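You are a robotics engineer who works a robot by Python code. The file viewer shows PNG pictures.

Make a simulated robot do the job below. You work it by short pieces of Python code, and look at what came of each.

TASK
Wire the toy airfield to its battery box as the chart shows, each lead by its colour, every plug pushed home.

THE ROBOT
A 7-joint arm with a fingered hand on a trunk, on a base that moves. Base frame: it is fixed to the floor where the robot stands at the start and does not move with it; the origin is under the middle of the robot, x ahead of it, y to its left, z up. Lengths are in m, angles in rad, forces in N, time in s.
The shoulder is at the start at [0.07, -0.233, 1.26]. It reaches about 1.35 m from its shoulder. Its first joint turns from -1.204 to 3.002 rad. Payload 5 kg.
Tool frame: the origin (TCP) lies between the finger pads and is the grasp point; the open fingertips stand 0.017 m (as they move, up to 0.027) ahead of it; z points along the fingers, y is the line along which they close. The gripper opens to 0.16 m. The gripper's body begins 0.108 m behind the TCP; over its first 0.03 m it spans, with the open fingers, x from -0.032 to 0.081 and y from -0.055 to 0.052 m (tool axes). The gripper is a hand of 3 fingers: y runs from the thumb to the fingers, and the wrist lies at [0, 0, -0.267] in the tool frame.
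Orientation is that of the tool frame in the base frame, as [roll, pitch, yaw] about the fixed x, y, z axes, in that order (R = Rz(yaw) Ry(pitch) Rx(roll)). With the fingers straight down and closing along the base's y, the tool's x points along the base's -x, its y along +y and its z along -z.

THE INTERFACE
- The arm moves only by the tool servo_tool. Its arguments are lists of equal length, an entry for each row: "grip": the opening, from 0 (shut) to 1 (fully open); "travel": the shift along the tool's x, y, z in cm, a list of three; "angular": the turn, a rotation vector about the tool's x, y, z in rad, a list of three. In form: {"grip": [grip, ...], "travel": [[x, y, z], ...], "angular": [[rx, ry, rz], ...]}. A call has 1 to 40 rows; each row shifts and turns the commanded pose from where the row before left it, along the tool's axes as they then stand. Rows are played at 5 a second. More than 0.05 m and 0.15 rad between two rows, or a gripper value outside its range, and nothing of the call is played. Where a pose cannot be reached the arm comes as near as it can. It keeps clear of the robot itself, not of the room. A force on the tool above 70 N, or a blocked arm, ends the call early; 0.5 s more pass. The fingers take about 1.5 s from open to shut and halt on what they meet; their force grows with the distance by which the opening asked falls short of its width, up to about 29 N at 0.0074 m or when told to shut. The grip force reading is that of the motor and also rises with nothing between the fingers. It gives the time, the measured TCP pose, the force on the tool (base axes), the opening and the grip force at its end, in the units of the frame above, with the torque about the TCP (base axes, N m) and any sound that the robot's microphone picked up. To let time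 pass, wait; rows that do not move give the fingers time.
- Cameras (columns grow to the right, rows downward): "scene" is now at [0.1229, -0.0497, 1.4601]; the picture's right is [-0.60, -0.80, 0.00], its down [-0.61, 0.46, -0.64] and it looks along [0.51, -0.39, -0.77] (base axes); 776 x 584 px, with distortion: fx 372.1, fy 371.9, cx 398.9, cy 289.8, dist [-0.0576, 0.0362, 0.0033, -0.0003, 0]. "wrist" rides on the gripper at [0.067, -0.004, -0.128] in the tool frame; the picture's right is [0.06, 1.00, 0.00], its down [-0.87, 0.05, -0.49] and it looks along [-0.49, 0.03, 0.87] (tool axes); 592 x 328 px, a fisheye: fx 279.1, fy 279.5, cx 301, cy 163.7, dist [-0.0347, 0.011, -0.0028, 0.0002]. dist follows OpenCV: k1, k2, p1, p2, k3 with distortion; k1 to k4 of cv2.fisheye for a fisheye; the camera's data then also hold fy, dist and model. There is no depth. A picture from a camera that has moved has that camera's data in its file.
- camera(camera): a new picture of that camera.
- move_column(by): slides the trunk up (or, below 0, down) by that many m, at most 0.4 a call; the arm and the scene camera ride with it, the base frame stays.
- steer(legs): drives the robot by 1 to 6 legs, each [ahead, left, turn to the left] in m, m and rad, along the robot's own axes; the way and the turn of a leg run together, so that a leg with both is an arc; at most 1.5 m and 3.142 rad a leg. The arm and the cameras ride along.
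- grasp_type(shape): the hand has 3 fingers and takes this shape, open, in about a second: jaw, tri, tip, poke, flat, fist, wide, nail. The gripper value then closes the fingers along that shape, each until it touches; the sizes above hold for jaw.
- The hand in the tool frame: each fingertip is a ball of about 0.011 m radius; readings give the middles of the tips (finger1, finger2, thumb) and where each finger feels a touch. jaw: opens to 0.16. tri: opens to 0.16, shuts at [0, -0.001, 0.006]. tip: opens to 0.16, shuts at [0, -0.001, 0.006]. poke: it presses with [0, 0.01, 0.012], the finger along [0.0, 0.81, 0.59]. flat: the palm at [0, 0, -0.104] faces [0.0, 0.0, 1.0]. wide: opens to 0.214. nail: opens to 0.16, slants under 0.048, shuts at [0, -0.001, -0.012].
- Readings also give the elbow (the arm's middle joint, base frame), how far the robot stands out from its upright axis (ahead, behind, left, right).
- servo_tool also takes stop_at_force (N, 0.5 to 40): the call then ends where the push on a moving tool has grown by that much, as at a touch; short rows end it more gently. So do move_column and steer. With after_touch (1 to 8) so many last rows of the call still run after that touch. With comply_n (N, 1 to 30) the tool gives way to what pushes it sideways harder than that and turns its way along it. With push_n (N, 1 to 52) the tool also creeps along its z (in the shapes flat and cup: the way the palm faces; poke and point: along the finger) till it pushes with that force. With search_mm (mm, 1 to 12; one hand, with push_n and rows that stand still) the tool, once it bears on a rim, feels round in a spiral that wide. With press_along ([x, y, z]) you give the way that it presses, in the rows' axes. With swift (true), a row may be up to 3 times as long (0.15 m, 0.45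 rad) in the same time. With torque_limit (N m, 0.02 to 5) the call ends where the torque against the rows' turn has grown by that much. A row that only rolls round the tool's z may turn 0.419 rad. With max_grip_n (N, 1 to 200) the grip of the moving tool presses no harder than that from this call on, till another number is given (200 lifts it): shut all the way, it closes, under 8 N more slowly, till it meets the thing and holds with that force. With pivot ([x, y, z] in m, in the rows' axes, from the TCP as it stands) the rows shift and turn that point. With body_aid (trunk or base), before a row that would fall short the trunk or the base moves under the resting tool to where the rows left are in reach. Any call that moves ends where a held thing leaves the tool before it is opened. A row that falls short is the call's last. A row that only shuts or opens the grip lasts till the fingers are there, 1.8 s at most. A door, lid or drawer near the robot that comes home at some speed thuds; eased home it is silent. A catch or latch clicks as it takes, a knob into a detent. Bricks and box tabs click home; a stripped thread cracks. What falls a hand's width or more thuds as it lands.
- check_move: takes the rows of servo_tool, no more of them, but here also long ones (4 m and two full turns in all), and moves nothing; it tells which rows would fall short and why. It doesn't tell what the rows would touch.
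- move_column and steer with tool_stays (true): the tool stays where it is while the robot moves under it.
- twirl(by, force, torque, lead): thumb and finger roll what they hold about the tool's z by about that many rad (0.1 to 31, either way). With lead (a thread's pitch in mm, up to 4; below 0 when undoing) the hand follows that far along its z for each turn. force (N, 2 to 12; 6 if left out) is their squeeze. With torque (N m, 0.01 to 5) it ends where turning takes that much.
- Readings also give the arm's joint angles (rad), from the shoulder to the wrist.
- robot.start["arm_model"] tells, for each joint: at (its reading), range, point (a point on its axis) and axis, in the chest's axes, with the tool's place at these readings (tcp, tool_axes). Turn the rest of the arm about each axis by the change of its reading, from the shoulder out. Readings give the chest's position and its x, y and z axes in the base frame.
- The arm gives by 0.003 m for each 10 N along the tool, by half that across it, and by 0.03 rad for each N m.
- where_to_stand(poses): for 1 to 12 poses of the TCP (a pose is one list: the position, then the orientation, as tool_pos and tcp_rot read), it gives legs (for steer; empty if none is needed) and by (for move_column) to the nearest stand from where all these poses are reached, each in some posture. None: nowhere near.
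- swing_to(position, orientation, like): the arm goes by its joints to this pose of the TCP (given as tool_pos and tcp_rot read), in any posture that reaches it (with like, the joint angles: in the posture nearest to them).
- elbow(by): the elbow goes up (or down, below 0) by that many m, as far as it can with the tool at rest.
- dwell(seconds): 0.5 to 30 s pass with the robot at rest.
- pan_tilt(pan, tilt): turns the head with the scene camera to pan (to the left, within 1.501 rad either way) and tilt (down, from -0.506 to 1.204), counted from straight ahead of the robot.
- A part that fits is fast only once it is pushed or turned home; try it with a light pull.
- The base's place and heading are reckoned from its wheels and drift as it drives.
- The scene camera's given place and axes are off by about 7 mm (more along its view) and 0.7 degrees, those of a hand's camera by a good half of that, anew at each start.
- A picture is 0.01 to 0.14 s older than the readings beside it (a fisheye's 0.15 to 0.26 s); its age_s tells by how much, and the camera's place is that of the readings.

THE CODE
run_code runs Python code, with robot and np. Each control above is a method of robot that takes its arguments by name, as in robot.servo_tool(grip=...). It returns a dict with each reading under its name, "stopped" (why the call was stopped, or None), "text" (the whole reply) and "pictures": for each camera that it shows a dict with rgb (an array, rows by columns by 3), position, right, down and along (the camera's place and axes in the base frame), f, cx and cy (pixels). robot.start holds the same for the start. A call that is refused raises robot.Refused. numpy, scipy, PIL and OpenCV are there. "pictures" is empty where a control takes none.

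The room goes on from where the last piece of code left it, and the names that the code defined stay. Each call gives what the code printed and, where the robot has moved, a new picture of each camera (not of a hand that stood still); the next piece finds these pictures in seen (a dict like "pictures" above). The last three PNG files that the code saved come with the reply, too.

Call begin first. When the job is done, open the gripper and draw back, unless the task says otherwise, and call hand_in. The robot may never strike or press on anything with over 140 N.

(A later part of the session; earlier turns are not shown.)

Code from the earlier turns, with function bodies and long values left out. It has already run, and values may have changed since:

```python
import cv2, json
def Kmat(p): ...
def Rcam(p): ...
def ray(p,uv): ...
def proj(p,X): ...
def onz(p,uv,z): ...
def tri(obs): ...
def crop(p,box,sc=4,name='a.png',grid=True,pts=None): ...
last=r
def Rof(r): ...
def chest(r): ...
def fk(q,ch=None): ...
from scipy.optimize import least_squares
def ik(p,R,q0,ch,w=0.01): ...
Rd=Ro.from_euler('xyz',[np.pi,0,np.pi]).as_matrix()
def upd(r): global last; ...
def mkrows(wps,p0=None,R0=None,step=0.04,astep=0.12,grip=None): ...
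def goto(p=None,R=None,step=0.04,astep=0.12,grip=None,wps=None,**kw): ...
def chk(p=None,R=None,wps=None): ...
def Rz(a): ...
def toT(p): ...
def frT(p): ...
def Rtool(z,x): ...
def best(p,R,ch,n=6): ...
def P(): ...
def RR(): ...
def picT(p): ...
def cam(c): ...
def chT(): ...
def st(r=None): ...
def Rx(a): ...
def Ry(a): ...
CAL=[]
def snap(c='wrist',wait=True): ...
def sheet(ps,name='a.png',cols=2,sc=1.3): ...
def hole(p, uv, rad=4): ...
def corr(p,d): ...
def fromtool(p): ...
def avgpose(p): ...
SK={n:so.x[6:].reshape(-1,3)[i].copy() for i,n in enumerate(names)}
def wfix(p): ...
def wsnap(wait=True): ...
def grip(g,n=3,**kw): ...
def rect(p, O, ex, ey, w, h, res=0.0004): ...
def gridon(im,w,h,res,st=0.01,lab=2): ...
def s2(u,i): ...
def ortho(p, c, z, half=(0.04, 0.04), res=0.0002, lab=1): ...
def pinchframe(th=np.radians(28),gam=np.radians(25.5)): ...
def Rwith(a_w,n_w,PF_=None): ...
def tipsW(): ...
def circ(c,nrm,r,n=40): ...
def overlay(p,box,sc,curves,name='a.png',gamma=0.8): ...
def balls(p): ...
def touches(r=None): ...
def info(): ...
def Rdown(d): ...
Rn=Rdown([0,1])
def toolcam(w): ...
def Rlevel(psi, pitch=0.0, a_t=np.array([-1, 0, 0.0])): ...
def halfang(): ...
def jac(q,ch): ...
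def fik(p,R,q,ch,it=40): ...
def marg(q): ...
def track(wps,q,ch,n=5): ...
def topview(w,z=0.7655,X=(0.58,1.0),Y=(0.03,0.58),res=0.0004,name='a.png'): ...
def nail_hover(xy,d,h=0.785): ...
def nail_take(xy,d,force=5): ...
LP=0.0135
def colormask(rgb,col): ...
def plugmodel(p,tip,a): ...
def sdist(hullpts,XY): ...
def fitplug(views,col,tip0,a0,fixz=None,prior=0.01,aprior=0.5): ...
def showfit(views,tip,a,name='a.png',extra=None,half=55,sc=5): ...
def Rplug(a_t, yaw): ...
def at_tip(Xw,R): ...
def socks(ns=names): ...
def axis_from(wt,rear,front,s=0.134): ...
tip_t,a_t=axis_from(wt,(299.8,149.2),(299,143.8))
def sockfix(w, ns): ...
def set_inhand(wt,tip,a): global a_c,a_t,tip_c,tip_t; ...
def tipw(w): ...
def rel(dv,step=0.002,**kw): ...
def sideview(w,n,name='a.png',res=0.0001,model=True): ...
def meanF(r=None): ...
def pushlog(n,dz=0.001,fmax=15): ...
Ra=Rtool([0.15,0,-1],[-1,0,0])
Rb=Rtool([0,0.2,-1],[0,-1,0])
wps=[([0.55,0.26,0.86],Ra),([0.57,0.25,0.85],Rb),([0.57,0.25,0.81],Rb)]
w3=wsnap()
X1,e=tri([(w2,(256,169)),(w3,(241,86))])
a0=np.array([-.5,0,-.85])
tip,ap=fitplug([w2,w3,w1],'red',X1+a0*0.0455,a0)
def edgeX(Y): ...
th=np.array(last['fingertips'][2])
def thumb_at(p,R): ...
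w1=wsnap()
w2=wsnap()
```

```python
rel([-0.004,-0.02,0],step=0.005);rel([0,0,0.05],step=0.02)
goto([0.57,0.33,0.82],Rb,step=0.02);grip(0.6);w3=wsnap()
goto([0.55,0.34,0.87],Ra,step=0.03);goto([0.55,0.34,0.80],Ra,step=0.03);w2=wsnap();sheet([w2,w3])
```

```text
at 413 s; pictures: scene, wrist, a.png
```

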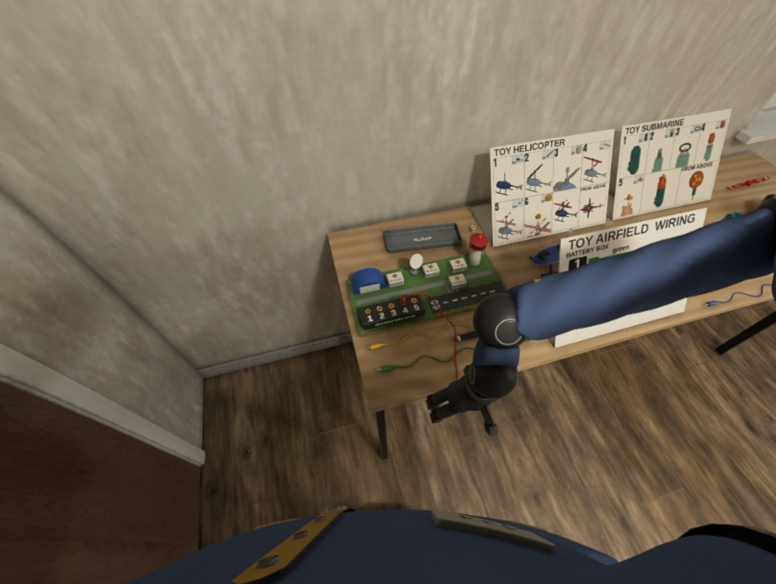

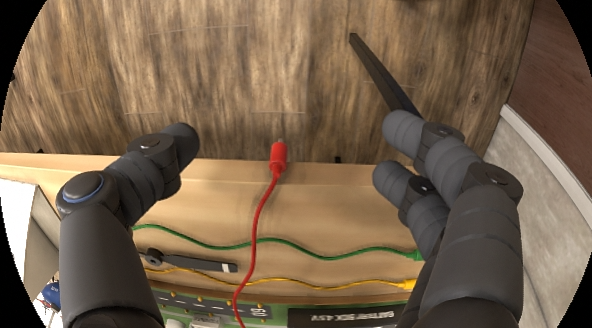

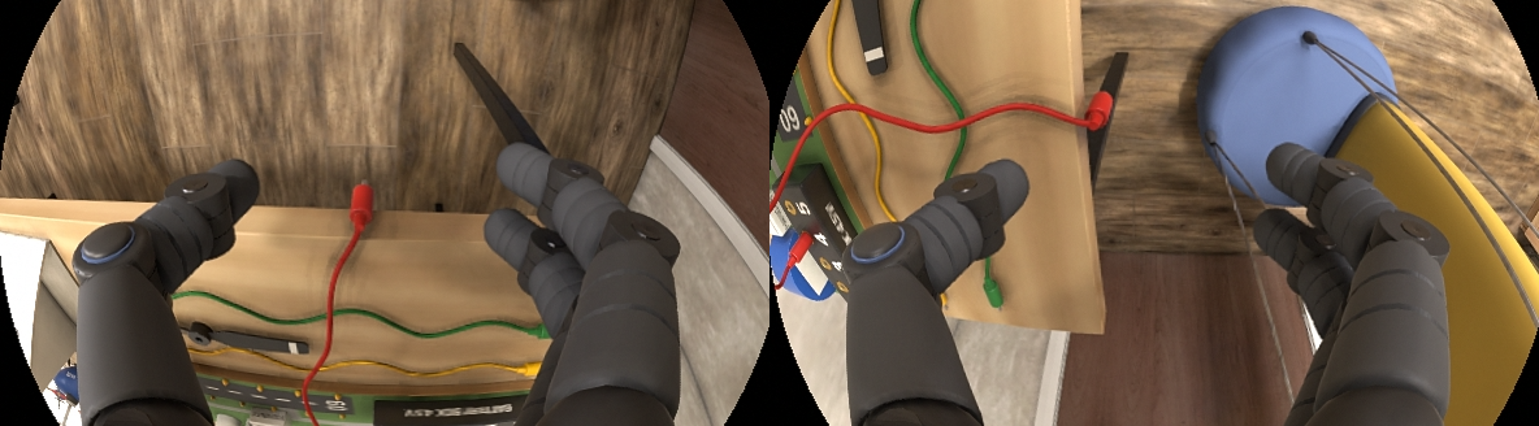

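```python
def carve(views,col,X=(0.55,1.02),Y=(0.05,0.62),Z=(0.70,0.93),res=0.002,minv=2):
    g=np.stack(np.meshgrid(np.arange(*X,res),np.arange(*Y,res),np.arange(*Z,res),indexing='ij'),-1).reshape(-1,3)
    cnt=np.zeros(len(g),int)
    for p in views:
        rgb=p['rgb'].astype(float);m=(colormask(p['rgb'],col)>0.5).astype(np.uint8);m=cv2.dilate(m,np.ones((3,3),np.uint8))
        unk=(((rgb.max(2)-rgb.min(2))<0.16*rgb.max(2)+4)&(rgb.max(2)<130)).astype(np.uint8)
        unk=cv2.dilate(cv2.morphologyEx(unk,cv2.MORPH_OPEN,np.ones((15,15),np.uint8)),np.ones((7,7),np.uint8))
        u=np.round(proj(p,g)).astype(int);H,W=m.shape
        ins=(u[:,0]>=0)&(u[:,0]<W)&(u[:,1]>=0)&(u[:,1]<H)&((g-p['position'])@p['along']>0.01)
        uu=np.clip(u,0,[W-1,H-1]);hit=ins&(m[uu[:,1],uu[:,0]]>0);ok=hit|~ins|(unk[uu[:,1],uu[:,0]]>0)
        g=g[ok];cnt=(cnt+hit)[ok]
    return g[cnt>=minv]
grip(1.0);goto([0.66,0.36,0.92],Rd,step=0.03);w4=wsnap()
C=carve([w2,w3,w4],'red',X=(0.58,0.88),Y=(0.25,0.45),minv=3)
for x in np.arange(0.59,0.87,0.01):
    c=C[np.abs(C[:,0]-x)<0.002]
    if len(c): print('%.2f'%x,c[:,1:].mean(0),c[:,1:].std(0).round(3),len(c))
```

```text
0.60 [0.3311 0.7398] [0.004 0.013] 149
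0.61 [0.3286 0.758 ] [0.001 0.003] 10
0.62 [0.3238 0.7609] [0.002 0.004] 13
0.63 [0.3194 0.7635] [0.001 0.005] 13
0.64 [0.3168 0.768 ] [0.001 0.005] 10
0.65 [0.3156 0.7785] [0.001 0.005] 11
0.66 [0.316 0.788] [0.    0.004] 7
0.67 [0.3149 0.7934] [0.001 0.003] 7
0.68 [0.3113 0.7971] [0.001 0.003] 9
0.69 [0.3069 0.7977] [0.001 0.002] 7
0.70 [0.3026 0.7997] [0.001 0.002] 7
0.71 [0.2977 0.7998] [0.002 0.003] 13
0.72 [0.2955 0.8013] [0.001 0.004] 11
0.73 [0.2948 0.808 ] [0.001 0.006] 12
0.74 [0.2968 0.8143] [0.002 0.006] 22
0.75 [0.3008 0.82  ] [0.002 0.003] 5
at 416 s; pictures: scene, wrist
```

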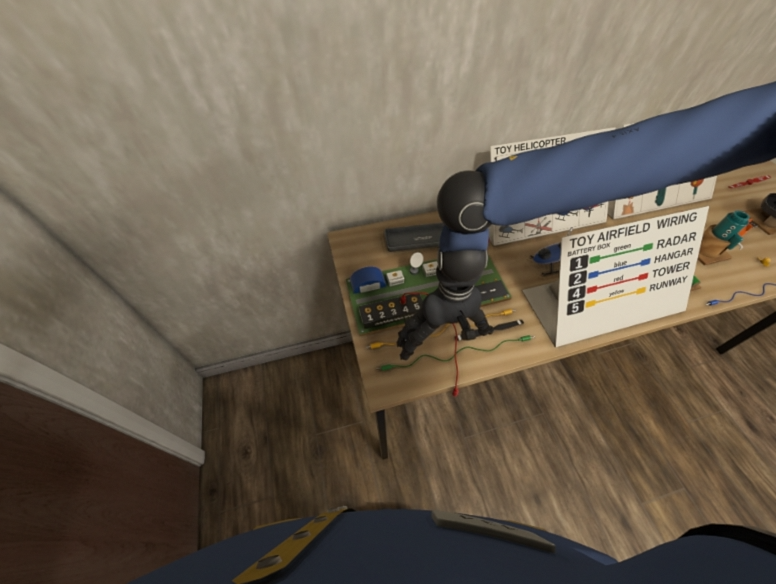

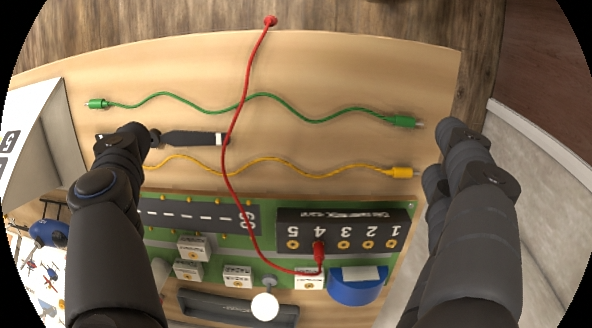

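```python
Rc=Rtool([0,0,-1],[-0.98,0.2,0])
grip(0.25);goto([0.677,0.312,0.83],Rc,step=0.02);goto([0.677,0.312,0.789],Rc,step=0.01,stop_at_force=3);w1=wsnap()
grip(0.0,n=5,max_grip_n=5);info();w2=wsnap()
goto([0.635,0.325,0.787],Rc,step=0.004);w3=wsnap();info()
sheet([w1,w2,w3])
```

```text
t 425.9 p [0.6773 0.3117 0.7881] F [-0.   0.1  0.4] op 0.0 gf 5.2 tips [[0.0153, 0.0067, 0.0047], [-0.0152, 0.0049, 0.0056], [-0.0003, -0.0081, 0.0041]] touch None h [0.0234 0.0225 0.024 ] {}
t 429.7 p [0.6339 0.3255 0.7875] F [-0.6 -0.4  0.2] op 0.0 gf 5.7 tips [[0.0153, 0.0067, 0.0047], [-0.0152, 0.0049, 0.0056], [-0.0003, -0.0081, 0.0041]] touch None h [0.0228 0.0219 0.0234] {}
at 430 s; pictures: scene, wrist, a.png
```

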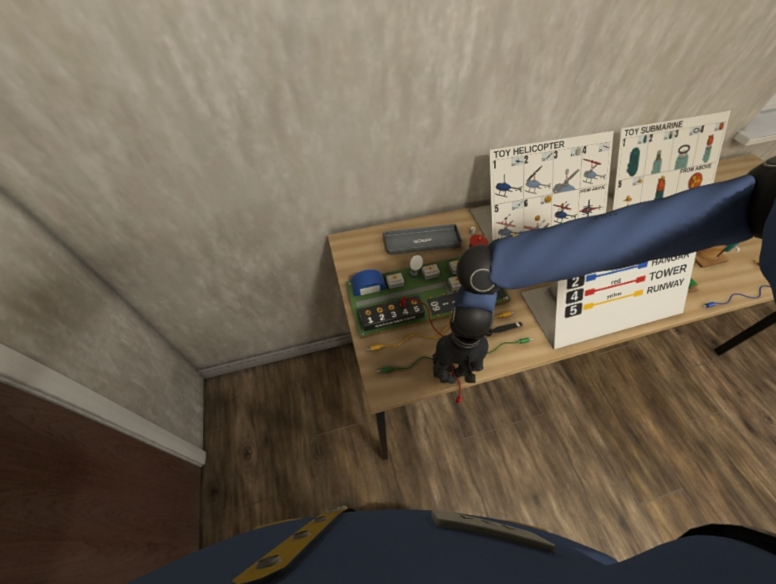

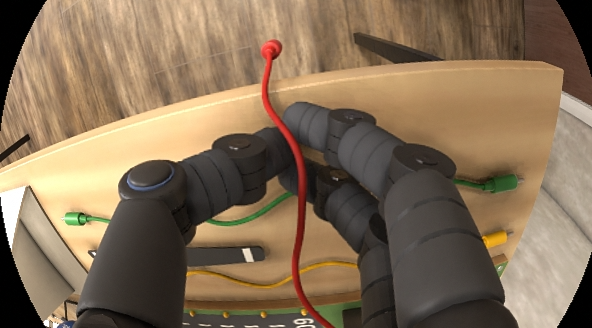

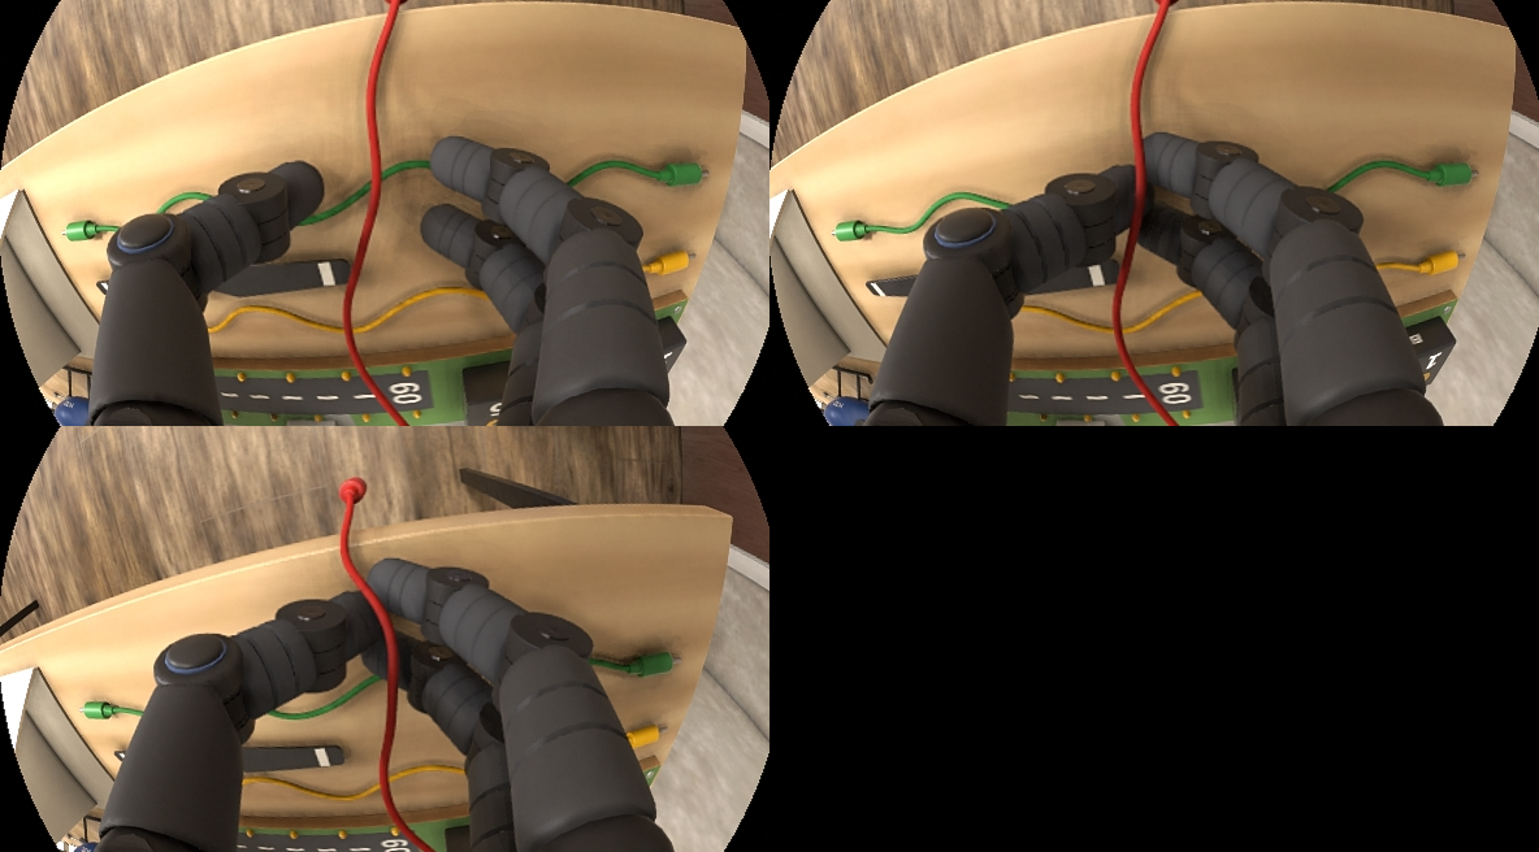

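```python
print(onz(w3,(271,51),0.765),onz(w3,(271,51),0.75))
goto([0.629,0.327,0.779],Rc,step=0.003,stop_at_force=3);grip(0.25,n=3);w1=wsnap()
rel([0,0,0.05],step=0.015);grip(0.6,max_grip_n=200)
goto([0.55,0.34,0.86],Ra,step=0.03);goto([0.535,0.34,0.80],Ra,step=0.03);w2=wsnap()
goto([0.55,0.34,0.85],Ra,step=0.03);goto([0.56,0.34,0.82],Rb,step=0.02);w3=wsnap()
C=carve([w1,w2,w3],'red',X=(0.53,0.64),Y=(0.27,0.40),Z=(0.68,0.8),minv=3)
c=C[C[:,2]<0.745].mean(0);print(c)
tip,ap=fitplug([w1,w2,w3],'red',c+[0,0,-0.025],[0,0,-1]);print(tip,ap,'grasp',tip-ap*(LP+.016));showfit([w1,w2,w3],tip,ap)
```

```text
[0.585  0.3237 0.765 ] [0.5866 0.322  0.75  ]
[0.5844 0.3197 0.7052]
[0.5831 0.3198 0.6732] [-0.0125 -0.0035 -0.9999] grasp [0.5834 0.3199 0.7027]
at 443 s; pictures: scene, wrist, a.png
```

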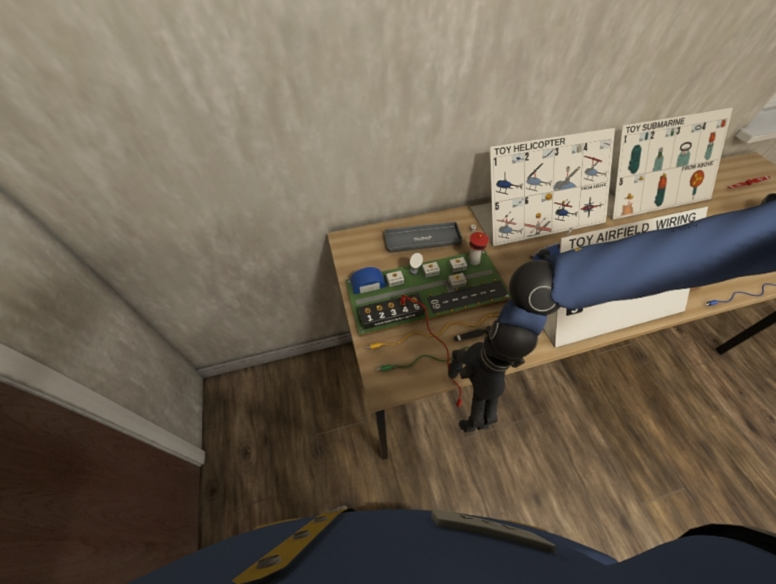

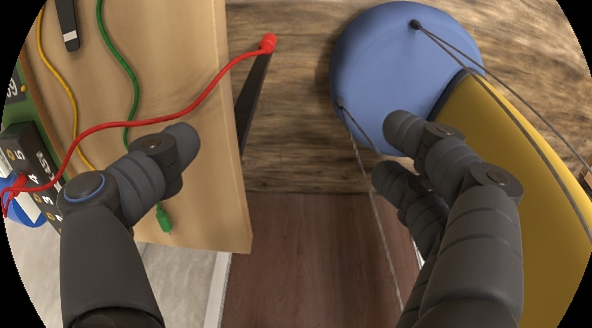

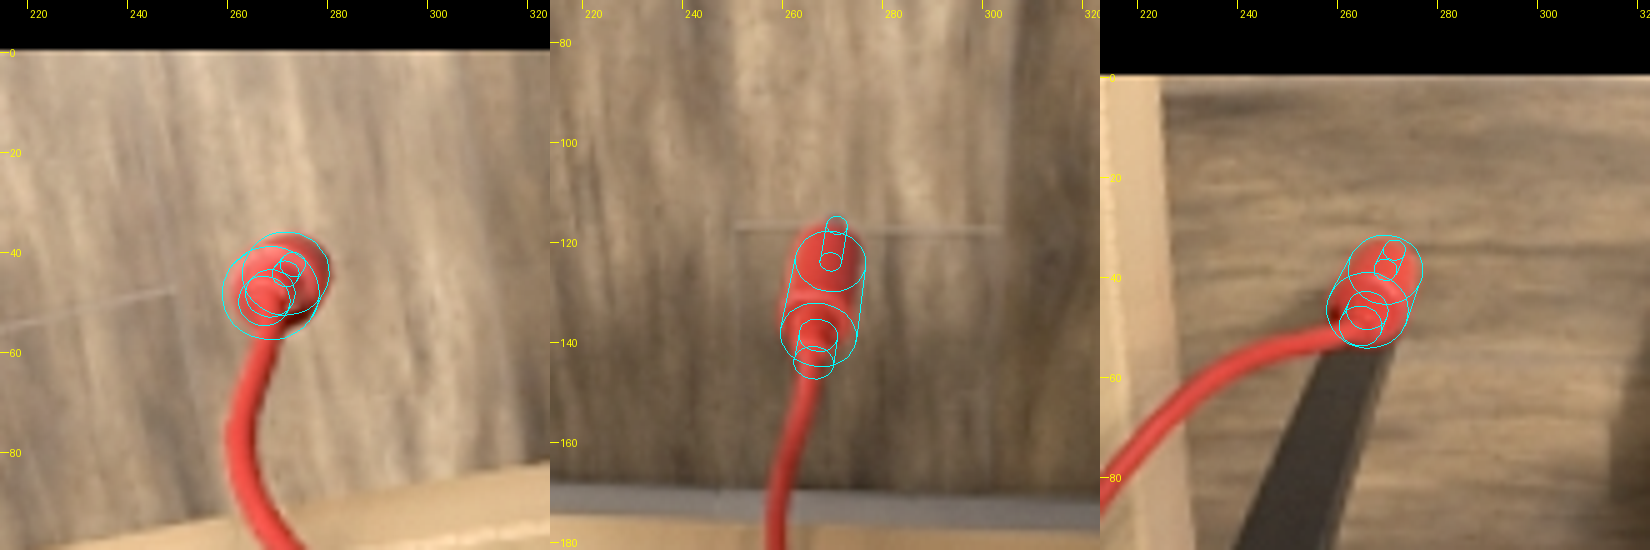

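```python
VG=np.array([0,0.001,0.0055])
Rg=Rtool([np.sin(0.14),0,-np.cos(0.14)],[-1,0.03,0])
g=tip-ap*(LP+.0155)
goto([0.56,0.32,0.84],Rg,step=0.02);grip(0.28)
goto(g-Rg@VG-Rg[:,2]*0.07,Rg,step=0.02);w4=wsnap()
tip,ap=fitplug([w2,w3,w4],'red',tip,ap);g=tip-ap*(LP+.0155);print(tip,ap)
goto(g-Rg@VG,Rg,step=0.005,stop_at_force=3);info();w5=wsnap()
tip,ap=fitplug([w2,w3,w5],'red',tip,ap);print(tip,ap,RR().T@(tip-ap*(LP+.0155)-P()))
showfit([w4,w5],tip,ap,extra=balls(w5),half=70)
```

```text
[0.5814 0.3194 0.6731] [-0.0531  0.0039 -0.9986]
t 452.7 p [0.5815 0.3182 0.7062] F [-0.3  0.1 -0.6] op 0.0446 gf 0.1 tips [[0.0143, 0.033, 0.0055], [-0.0157, 0.0329, 0.0062], [-0.0003, -0.0346, 0.0052]] touch None h [-0.0609 -0.0574 -0.0592] {}
[0.5803 0.3196 0.6705] [-0.0898  0.009  -0.9959] [-0.0003  0.0011  0.0072]
at 453 s; pictures: scene, wrist, a.png
```

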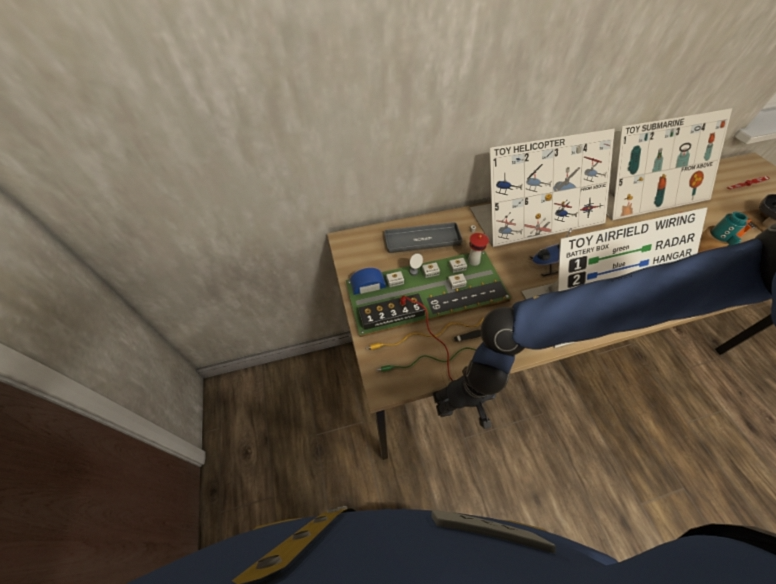

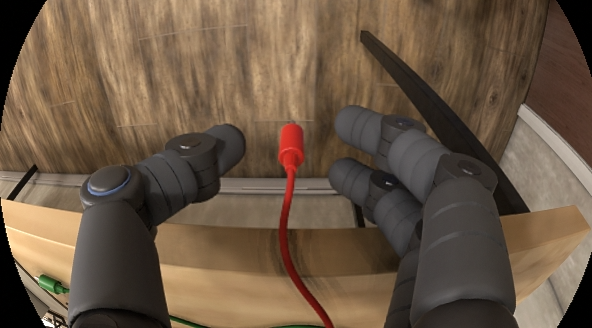

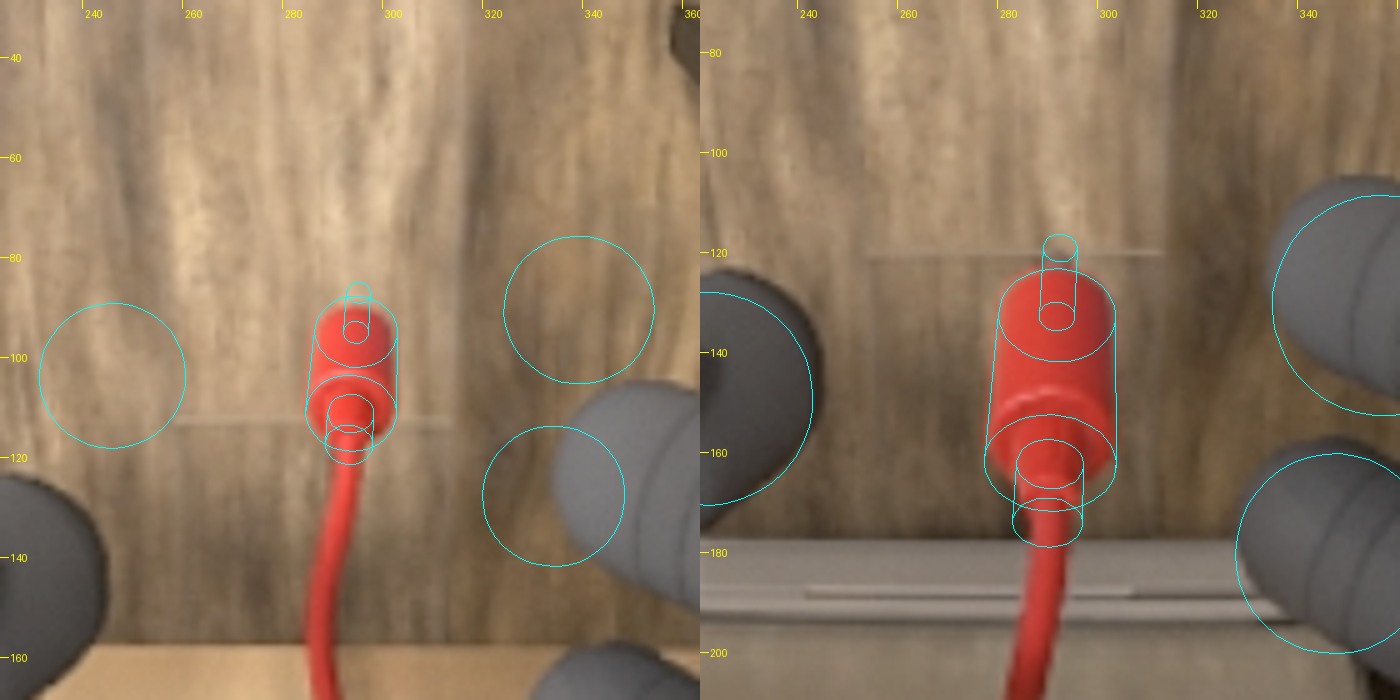

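```python
def fitplug(views,col,tip0,a0,fixz=None,prior=0.01,aprior=0.5):
    a0=np.array(a0,float);a0/=np.linalg.norm(a0);e1=np.cross(a0,[0.0,0,1] if abs(a0[2])<.95 else [1.,0,0]);e1/=np.linalg.norm(e1);e2=np.cross(a0,e1)
    c0=np.array(tip0)-a0*(LP+.012);D=[]
    for p in views:
        u=proj(p,c0);dist=np.linalg.norm(c0-p['position']);rad=int(0.03/dist*p['f'])
        H,W=p['rgb'].shape[:2]
        Y,X=np.mgrid[max(0,int(u[1])-rad):min(H,int(u[1])+rad),max(0,int(u[0])-rad):min(W,int(u[0])+rad)]
        M=colormask(p['rgb'],col);B=(M>0.5).astype(np.uint8)
        k=int(0.0085/dist*p['f'])|1
        O=cv2.morphologyEx(B,cv2.MORPH_OPEN,cv2.getStructuringElement(cv2.MORPH_ELLIPSE,(k,k)))
        O=cv2.dilate(O,np.ones((3,3),np.uint8));thin=cv2.dilate((B&(1-O)),np.ones((3,3),np.uint8))
        m=M[Y,X].ravel()
        rgb=p['rgb'][Y,X].reshape(-1,3).astype(float);grey=((rgb.max(1)-rgb.min(1))<0.2*rgb.max(1)+4)&(rgb.max(1)<150)
        D.append((p,np.c_[X.ravel(),Y.ravel()].astype(float),m,np.where(grey,0.15,1.0)*np.where(thin[Y,X].ravel()>0,0.0,1.0)))
    def un(x):
        c=c0+x[:3];a=a0+x[3]*e1+x[4]*e2
        if fixz is not None: c[2]=fixz;a[2]=0
        return c,a/np.linalg.norm(a)
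    def f(x,sg):
        c,a=un(x);R=[]
        for p,XY,m,wt in D:
            d1=sdist(proj(p,np.vstack([circ(c+a*.012,a,.0064,20),circ(c-a*.012,a,.0064,20)])),XY)
            d2=sdist(proj(p,np.vstack([circ(c-a*.012,a,.0035,12),circ(c-a*.020,a,.003,12)])),XY)
            s=1/(1+np.exp(np.clip(np.minimum(d1,d2)/sg,-30,30)));R.append((s-m)*wt)
        return np.concatenate(R+[x[:3]/prior,x[3:]/aprior])
    x=np.zeros(5)
    for sg in [2.0,0.8,0.4]: x=least_squares(f,x,args=(sg,),x_scale=[.002]*3+[.1]*2,max_nfev=25).x
    c,a=un(x);return c+a*(LP+.012),a
p0=P()
goto(p0+[-0.003,0.012,0],step=0.006);wl=wsnap();goto(p0+[-0.003,-0.012,0],step=0.006);wr=wsnap();goto(p0,step=0.006);w5b=wsnap()
for vs in ([w5],[w5b],[wl,wr,w5b]):
    t_,a_=fitplug(vs,'red',tip,[0,0,-1],aprior=0.02);print(t_,a_,RR().T@(t_-a_*(LP+.0155)-P()))
showfit([wl,wr,w5b],t_,a_)
```

```text
[0.5823 0.3195 0.6691] [ 0.0147  0.0086 -0.9999] [0.0015 0.0014 0.0078]
[0.583  0.3193 0.6702] [ 0.0131  0.0071 -0.9999] [0.0007 0.0012 0.0068]
[0.5835 0.3198 0.6693] [ 0.023   0.0068 -0.9997] [0.0005 0.0017 0.0077]
at 458 s; pictures: scene, wrist, a.png
```

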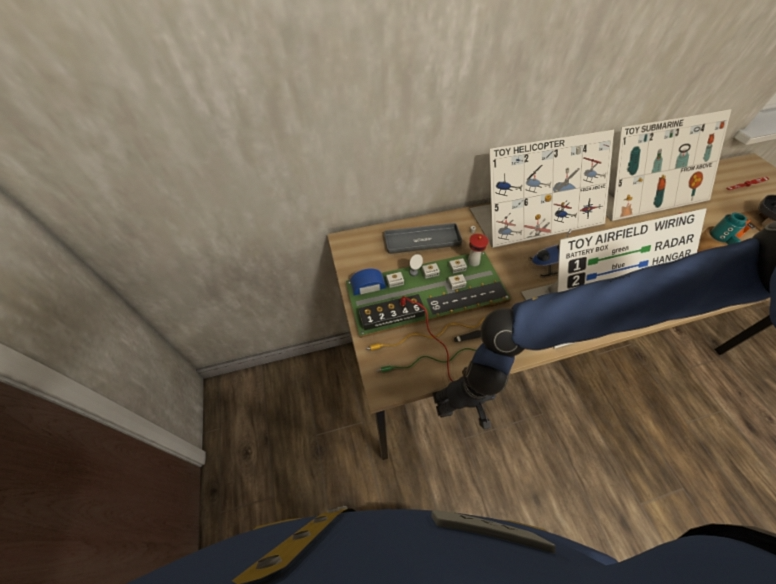

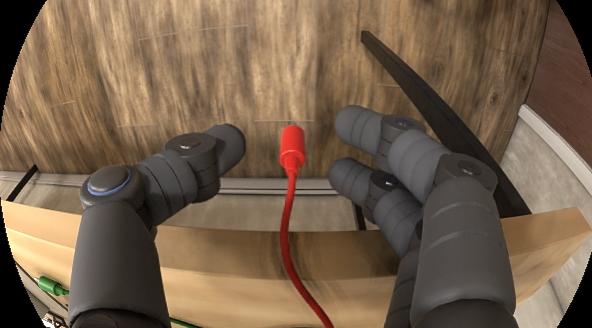

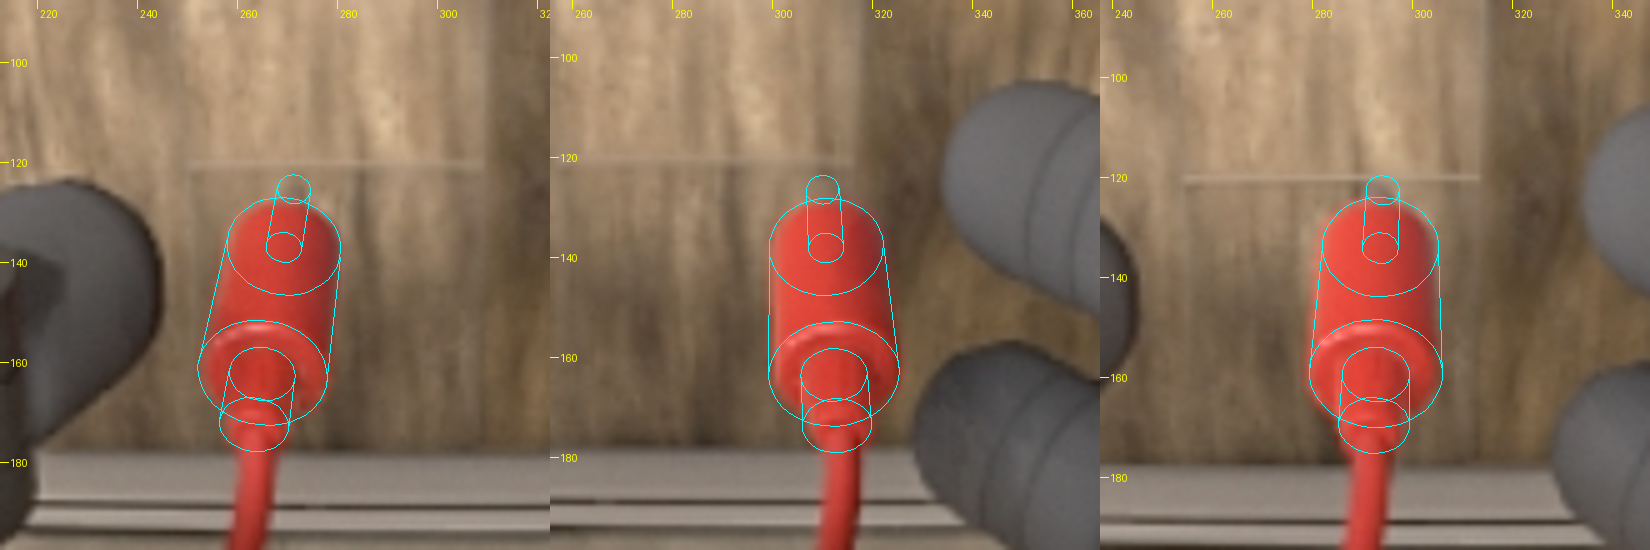

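```python
goto(P()+RR()@np.array([0.0005,0.0,0.003]),step=0.003)
grip(0.08,n=3,max_grip_n=5);grip(0.0,n=6,max_grip_n=5);info();wa=wsnap()
rel([-0.004,0,0.02],step=0.005);r=goto([0.59,0.31,0.80],step=0.008);info();wb=wsnap()
wt=toolcam(wb);tp,aa=fitplug([wt],'red',np.array([0.004,0.004,0.034]),[0.14,0,1],prior=0.002,aprior=0.1);print(tp,aa)
sheet([np.array(overlay(wa,(250,100,340,190),7,[])),np.array(overlay(wt,(250,100,340,190),7,plugmodel(wt,tp,aa)))],sc=1)
```

```text
t 462.2 p [0.5817 0.3191 0.7035] F [ 0.6 -0.3 -0.2] op 0.0 gf 3.2 tips [[0.015, 0.0071, 0.0057], [-0.0148, 0.0063, 0.0056], [0.0004, -0.0102, 0.0048]] touch [[0.0069, 0.0073, 0.0058], [-0.0071, 0.0067, 0.0046], [-0.0001, 0.0, 0.0051]] h [-0.0642 -0.0599 -0.0614] {}
t 466.4 p [0.5898 0.3085 0.8011] F [ 0.2  0.3 -0.8] op 0.0 gf 3.7 tips [[0.015, 0.0071, 0.0057], [-0.0153, 0.0063, 0.0056], [0.0004, -0.0102, 0.0048]] touch [[0.0061, 0.007, 0.0055], [-0.0059, 0.0076, 0.0056], [0.0002, -0.0005, 0.0046]] h [0.0334 0.0377 0.0362] {}
[0.0002 0.004  0.032 ] [-0.009  -0.1074  0.9942]
at 467 s; pictures: scene, wrist, a.png
```

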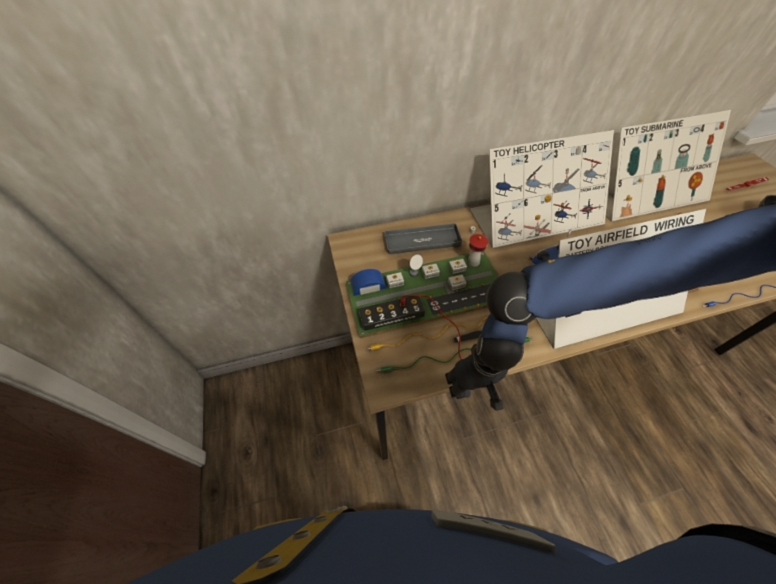

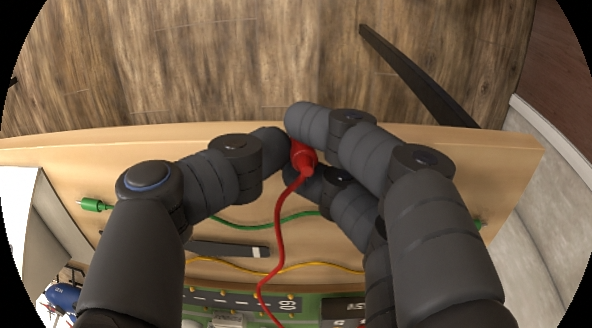

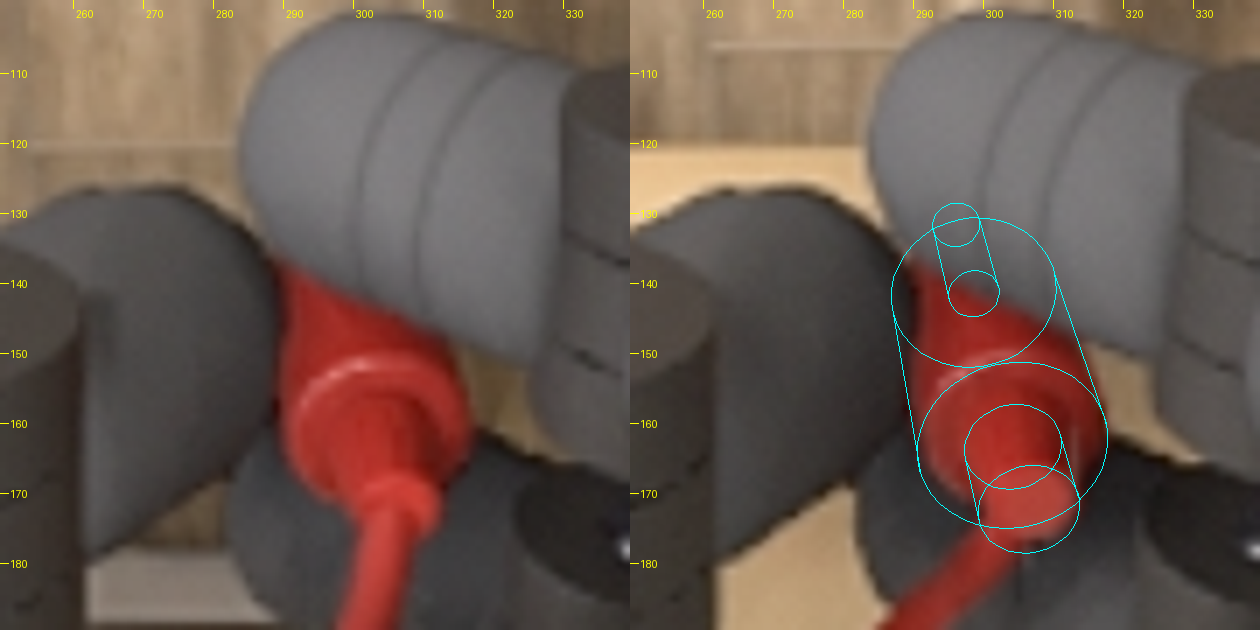

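```python
def touchavg(n=8):
    T=[];Fp=[]
    for i in range(n):
        upd(robot.dwell(seconds=0.5));t=last.get('touch')
        if t and all(x is not None for x in t): T.append(t);Fp.append(last['fingertips'])
    T=np.array(T);Fp=np.array(Fp);return T.mean(0),Fp.mean(0),T.std(0)
T_,F_,S_=touchavg();print(T_,F_,S_)
wb=wsnap();wt=toolcam(wb)
overlay(wt,(280,130,330,185),16,[],gamma=0.7)
print('tower top',tri([(wfix(CAL[0]),(160,231)),(wfix(CAL[2]),(236/1.3,760/1.3-328)),(wfix(CAL[6]),(276/1.3,1682/1.3-984))]))
print('radar',tri([(wfix(CAL[0]),(288,222)),(wfix(CAL[2]),(473/1.3,728/1.3-328)),(wfix(CAL[4]),(287/1.3,1084/1.3-656))]))
```

```text
[[ 0.006   0.0073  0.006 ]
 [-0.0061  0.0081  0.0054]
 [ 0.0002 -0.      0.005 ]] [[ 0.015   0.0071  0.0057]
 [-0.0153  0.0063  0.0056]
 [ 0.0004 -0.0102  0.0048]] [[0.0004 0.0003 0.0004]
 [0.0003 0.0003 0.0003]
 [0.0003 0.0004 0.0003]]
tower top (array([0.9666, 0.1502, 0.8717]), [array([-3.3,  3. ]), array([ 4. , -2.4]), array([-0.3, -1.5])])
radar (array([0.9586, 0.3342, 0.8303]), [array([-0.3, -0. ]), array([-0.3, -0.9]), array([-0.4,  1.3])])
at 472 s; pictures: scene, wrist, a.png
```

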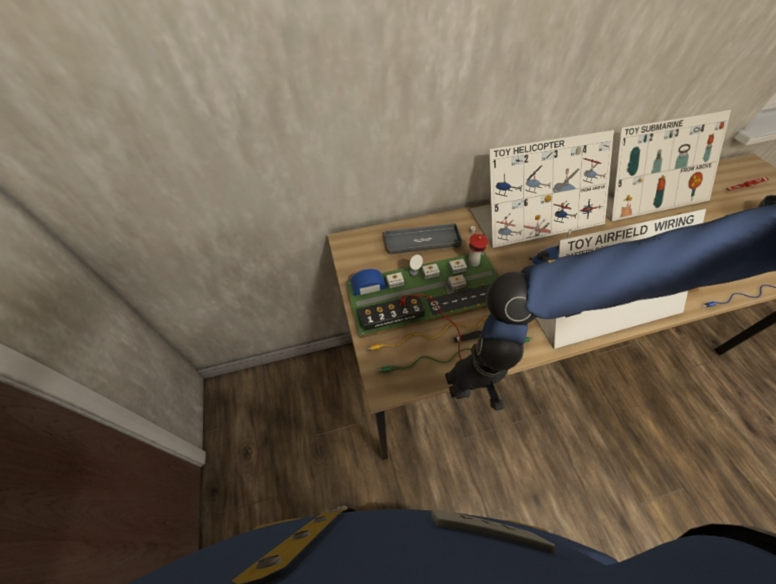

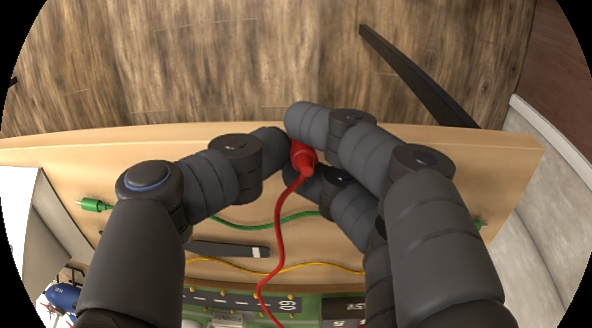

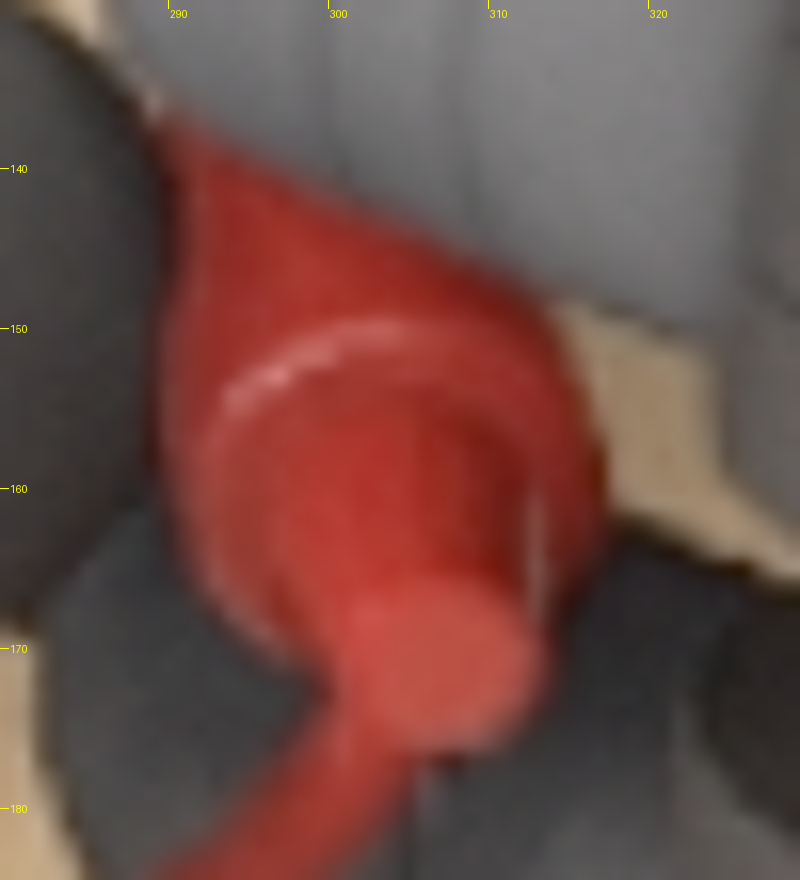

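```python
set_inhand(wt,np.array([0.0003,0.0037,0.033]),np.array([0,-0.107,0.994])/np.linalg.norm([0,-0.107,0.994]))
Ri=Rplug(a_t,-1.74)
wps=[([0.64,0.28,0.87],Rplug(a_t,-2.9)),([0.76,0.23,0.88],Rplug(a_t,-2.2)),([0.88,0.215,0.88],Ri),(at_tip(SK['TOWER']+[0,0,0.045],Ri),Ri)]
c=chk(wps=wps)
if 'would fall short' not in c['text']:
    r=goto(wps=wps,step=0.012,astep=0.06,stop_at_force=5);info();st()
w=wsnap();overlay(w,(200,40,400,260),5,socks()+plugmodel(w,tipw(w),Rcam(w)@a_c));
```

```text
every row is in reach
fingertips at the last pose, as now bent (base frame): [[0.949, -0.219, 0.865], [0.966, -0.194, 0.865], [0.971, -0.216, 0.865]]
t 488.9 p [0.9641 0.2061 0.8714] F [-0.9 -0.1  0.6] op 0.0 gf 3.2 tips [[0.015, 0.0071, 0.0057], [-0.0153, 0.0063, 0.0056], [0.0004, -0.0102, 0.0048]] touch [[0.0066, 0.0066, 0.0057], [-0.0059, 0.0079, 0.0058], [0.0005, 0.0011, 0.0056]] h [0.1065 0.1066 0.1055] {}
t 488.9 p [0.9641 0.2061 0.8714] z [-0.11   0.021 -0.994] x [-0.165 -0.986 -0.002] F [-0.9 -0.1  0.6] open 0.0 gf 3.2 q [1.546, 0.38, -2.084, 1.262, -1.136, 0.208, -0.75] elb [0.66 0.04 1.44]
at 489 s; pictures: scene, wrist, a.png
```

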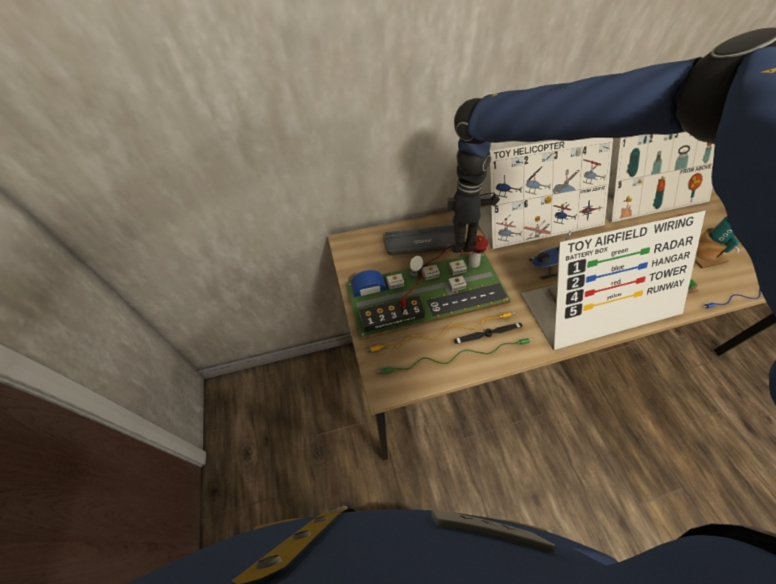

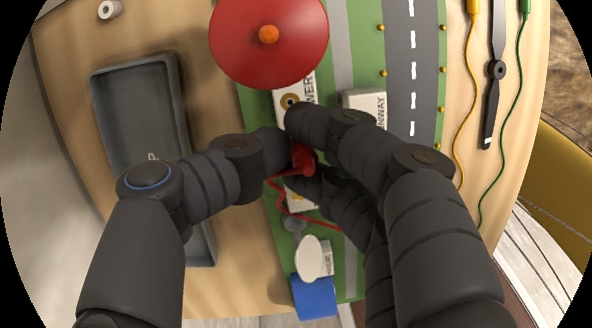

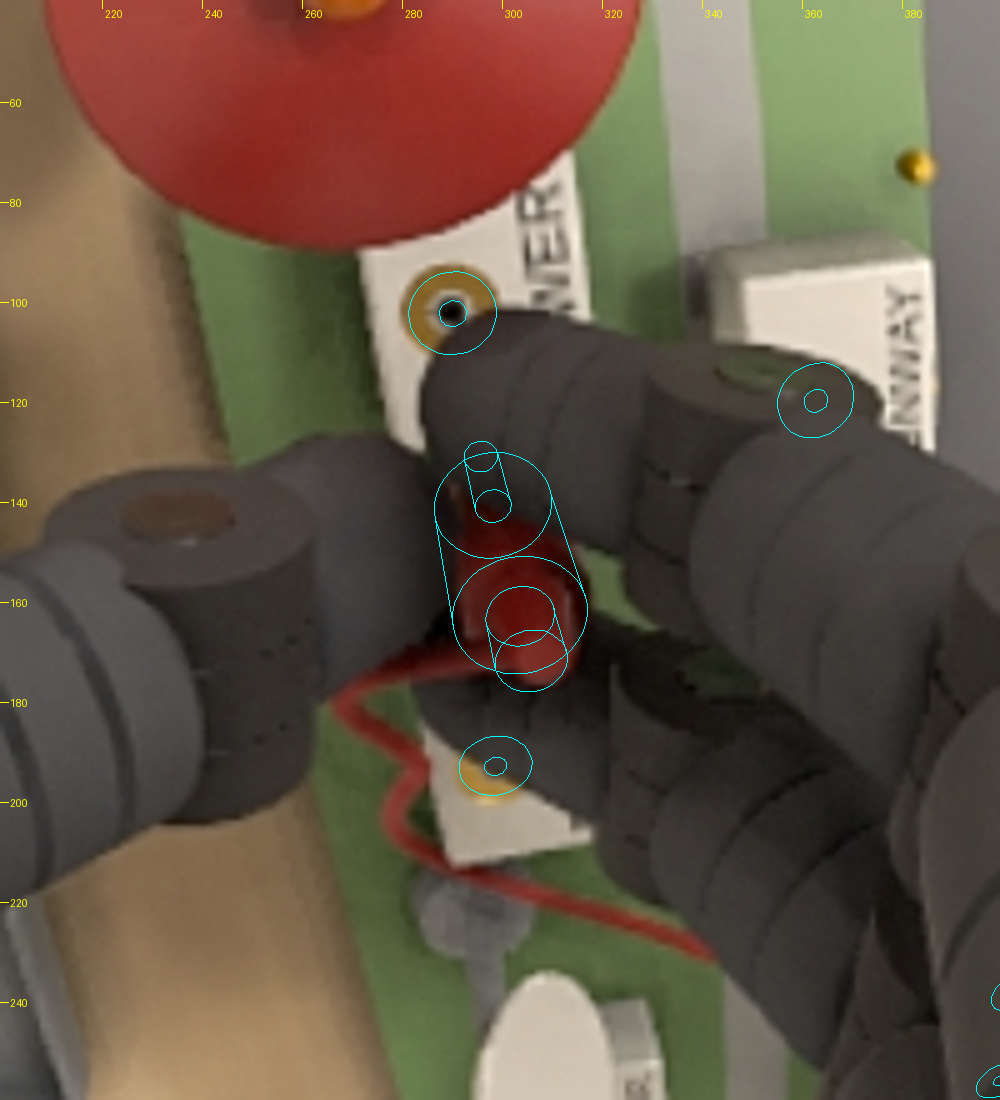

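```python
off=sockfix(w,['TOWER'])
def align_and_insert(n,off,ns=[]):
    global w
    e=SK[n]+off-tipw(w);rel([e[0],e[1],e[2]+0.008],step=0.005,stop_at_force=3);w=wsnap()
    if ns: off=sockfix(w,ns)
    e=SK[n]+off-tipw(w);print('err',e)
    rel([e[0],e[1],-0.003],step=0.002);w=wsnap();print('err',SK[n]+off-tipw(w))
    r=rel([0,0,-0.016],step=0.001,stop_at_force=2);info();w=wsnap();print('tip-socket',tipw(w)-SK[n]-off)
align_and_insert('TOWER',off)
overlay(w,(240,90,360,210),7,socks()+plugmodel(w,tipw(w),Rcam(w)@a_c));crop(cam('scene'),(340,200,530,340),6,'b.png');
```

```text
offsets [[0.0004, -0.0006, 0.0]]
err [-0.0004  0.0011 -0.0087]
err [ 0.0002 -0.0006 -0.005 ]
STOPPED: stopped in row 13: the force on the tool changed by as much as was asked; the commanded pose now lies on the row's line, as far along as the tool got
t 496.9 p [0.9637 0.2027 0.821 ] F [ 0.5  0.  -1.5] op 0.0 gf 4.2 tips [[0.015, 0.0071, 0.0057], [-0.0153, 0.0063, 0.0056], [0.0004, -0.0102, 0.0048]] touch [[0.0069, 0.0074, 0.0059], [-0.0058, 0.0083, 0.0046], [0.0009, 0.001, 0.0043]] h [0.0561 0.0562 0.0551] {}
tip-socket [ 0.0004  0.0004 -0.0046]
at 497 s; pictures: scene, wrist, a.png, b.png
```

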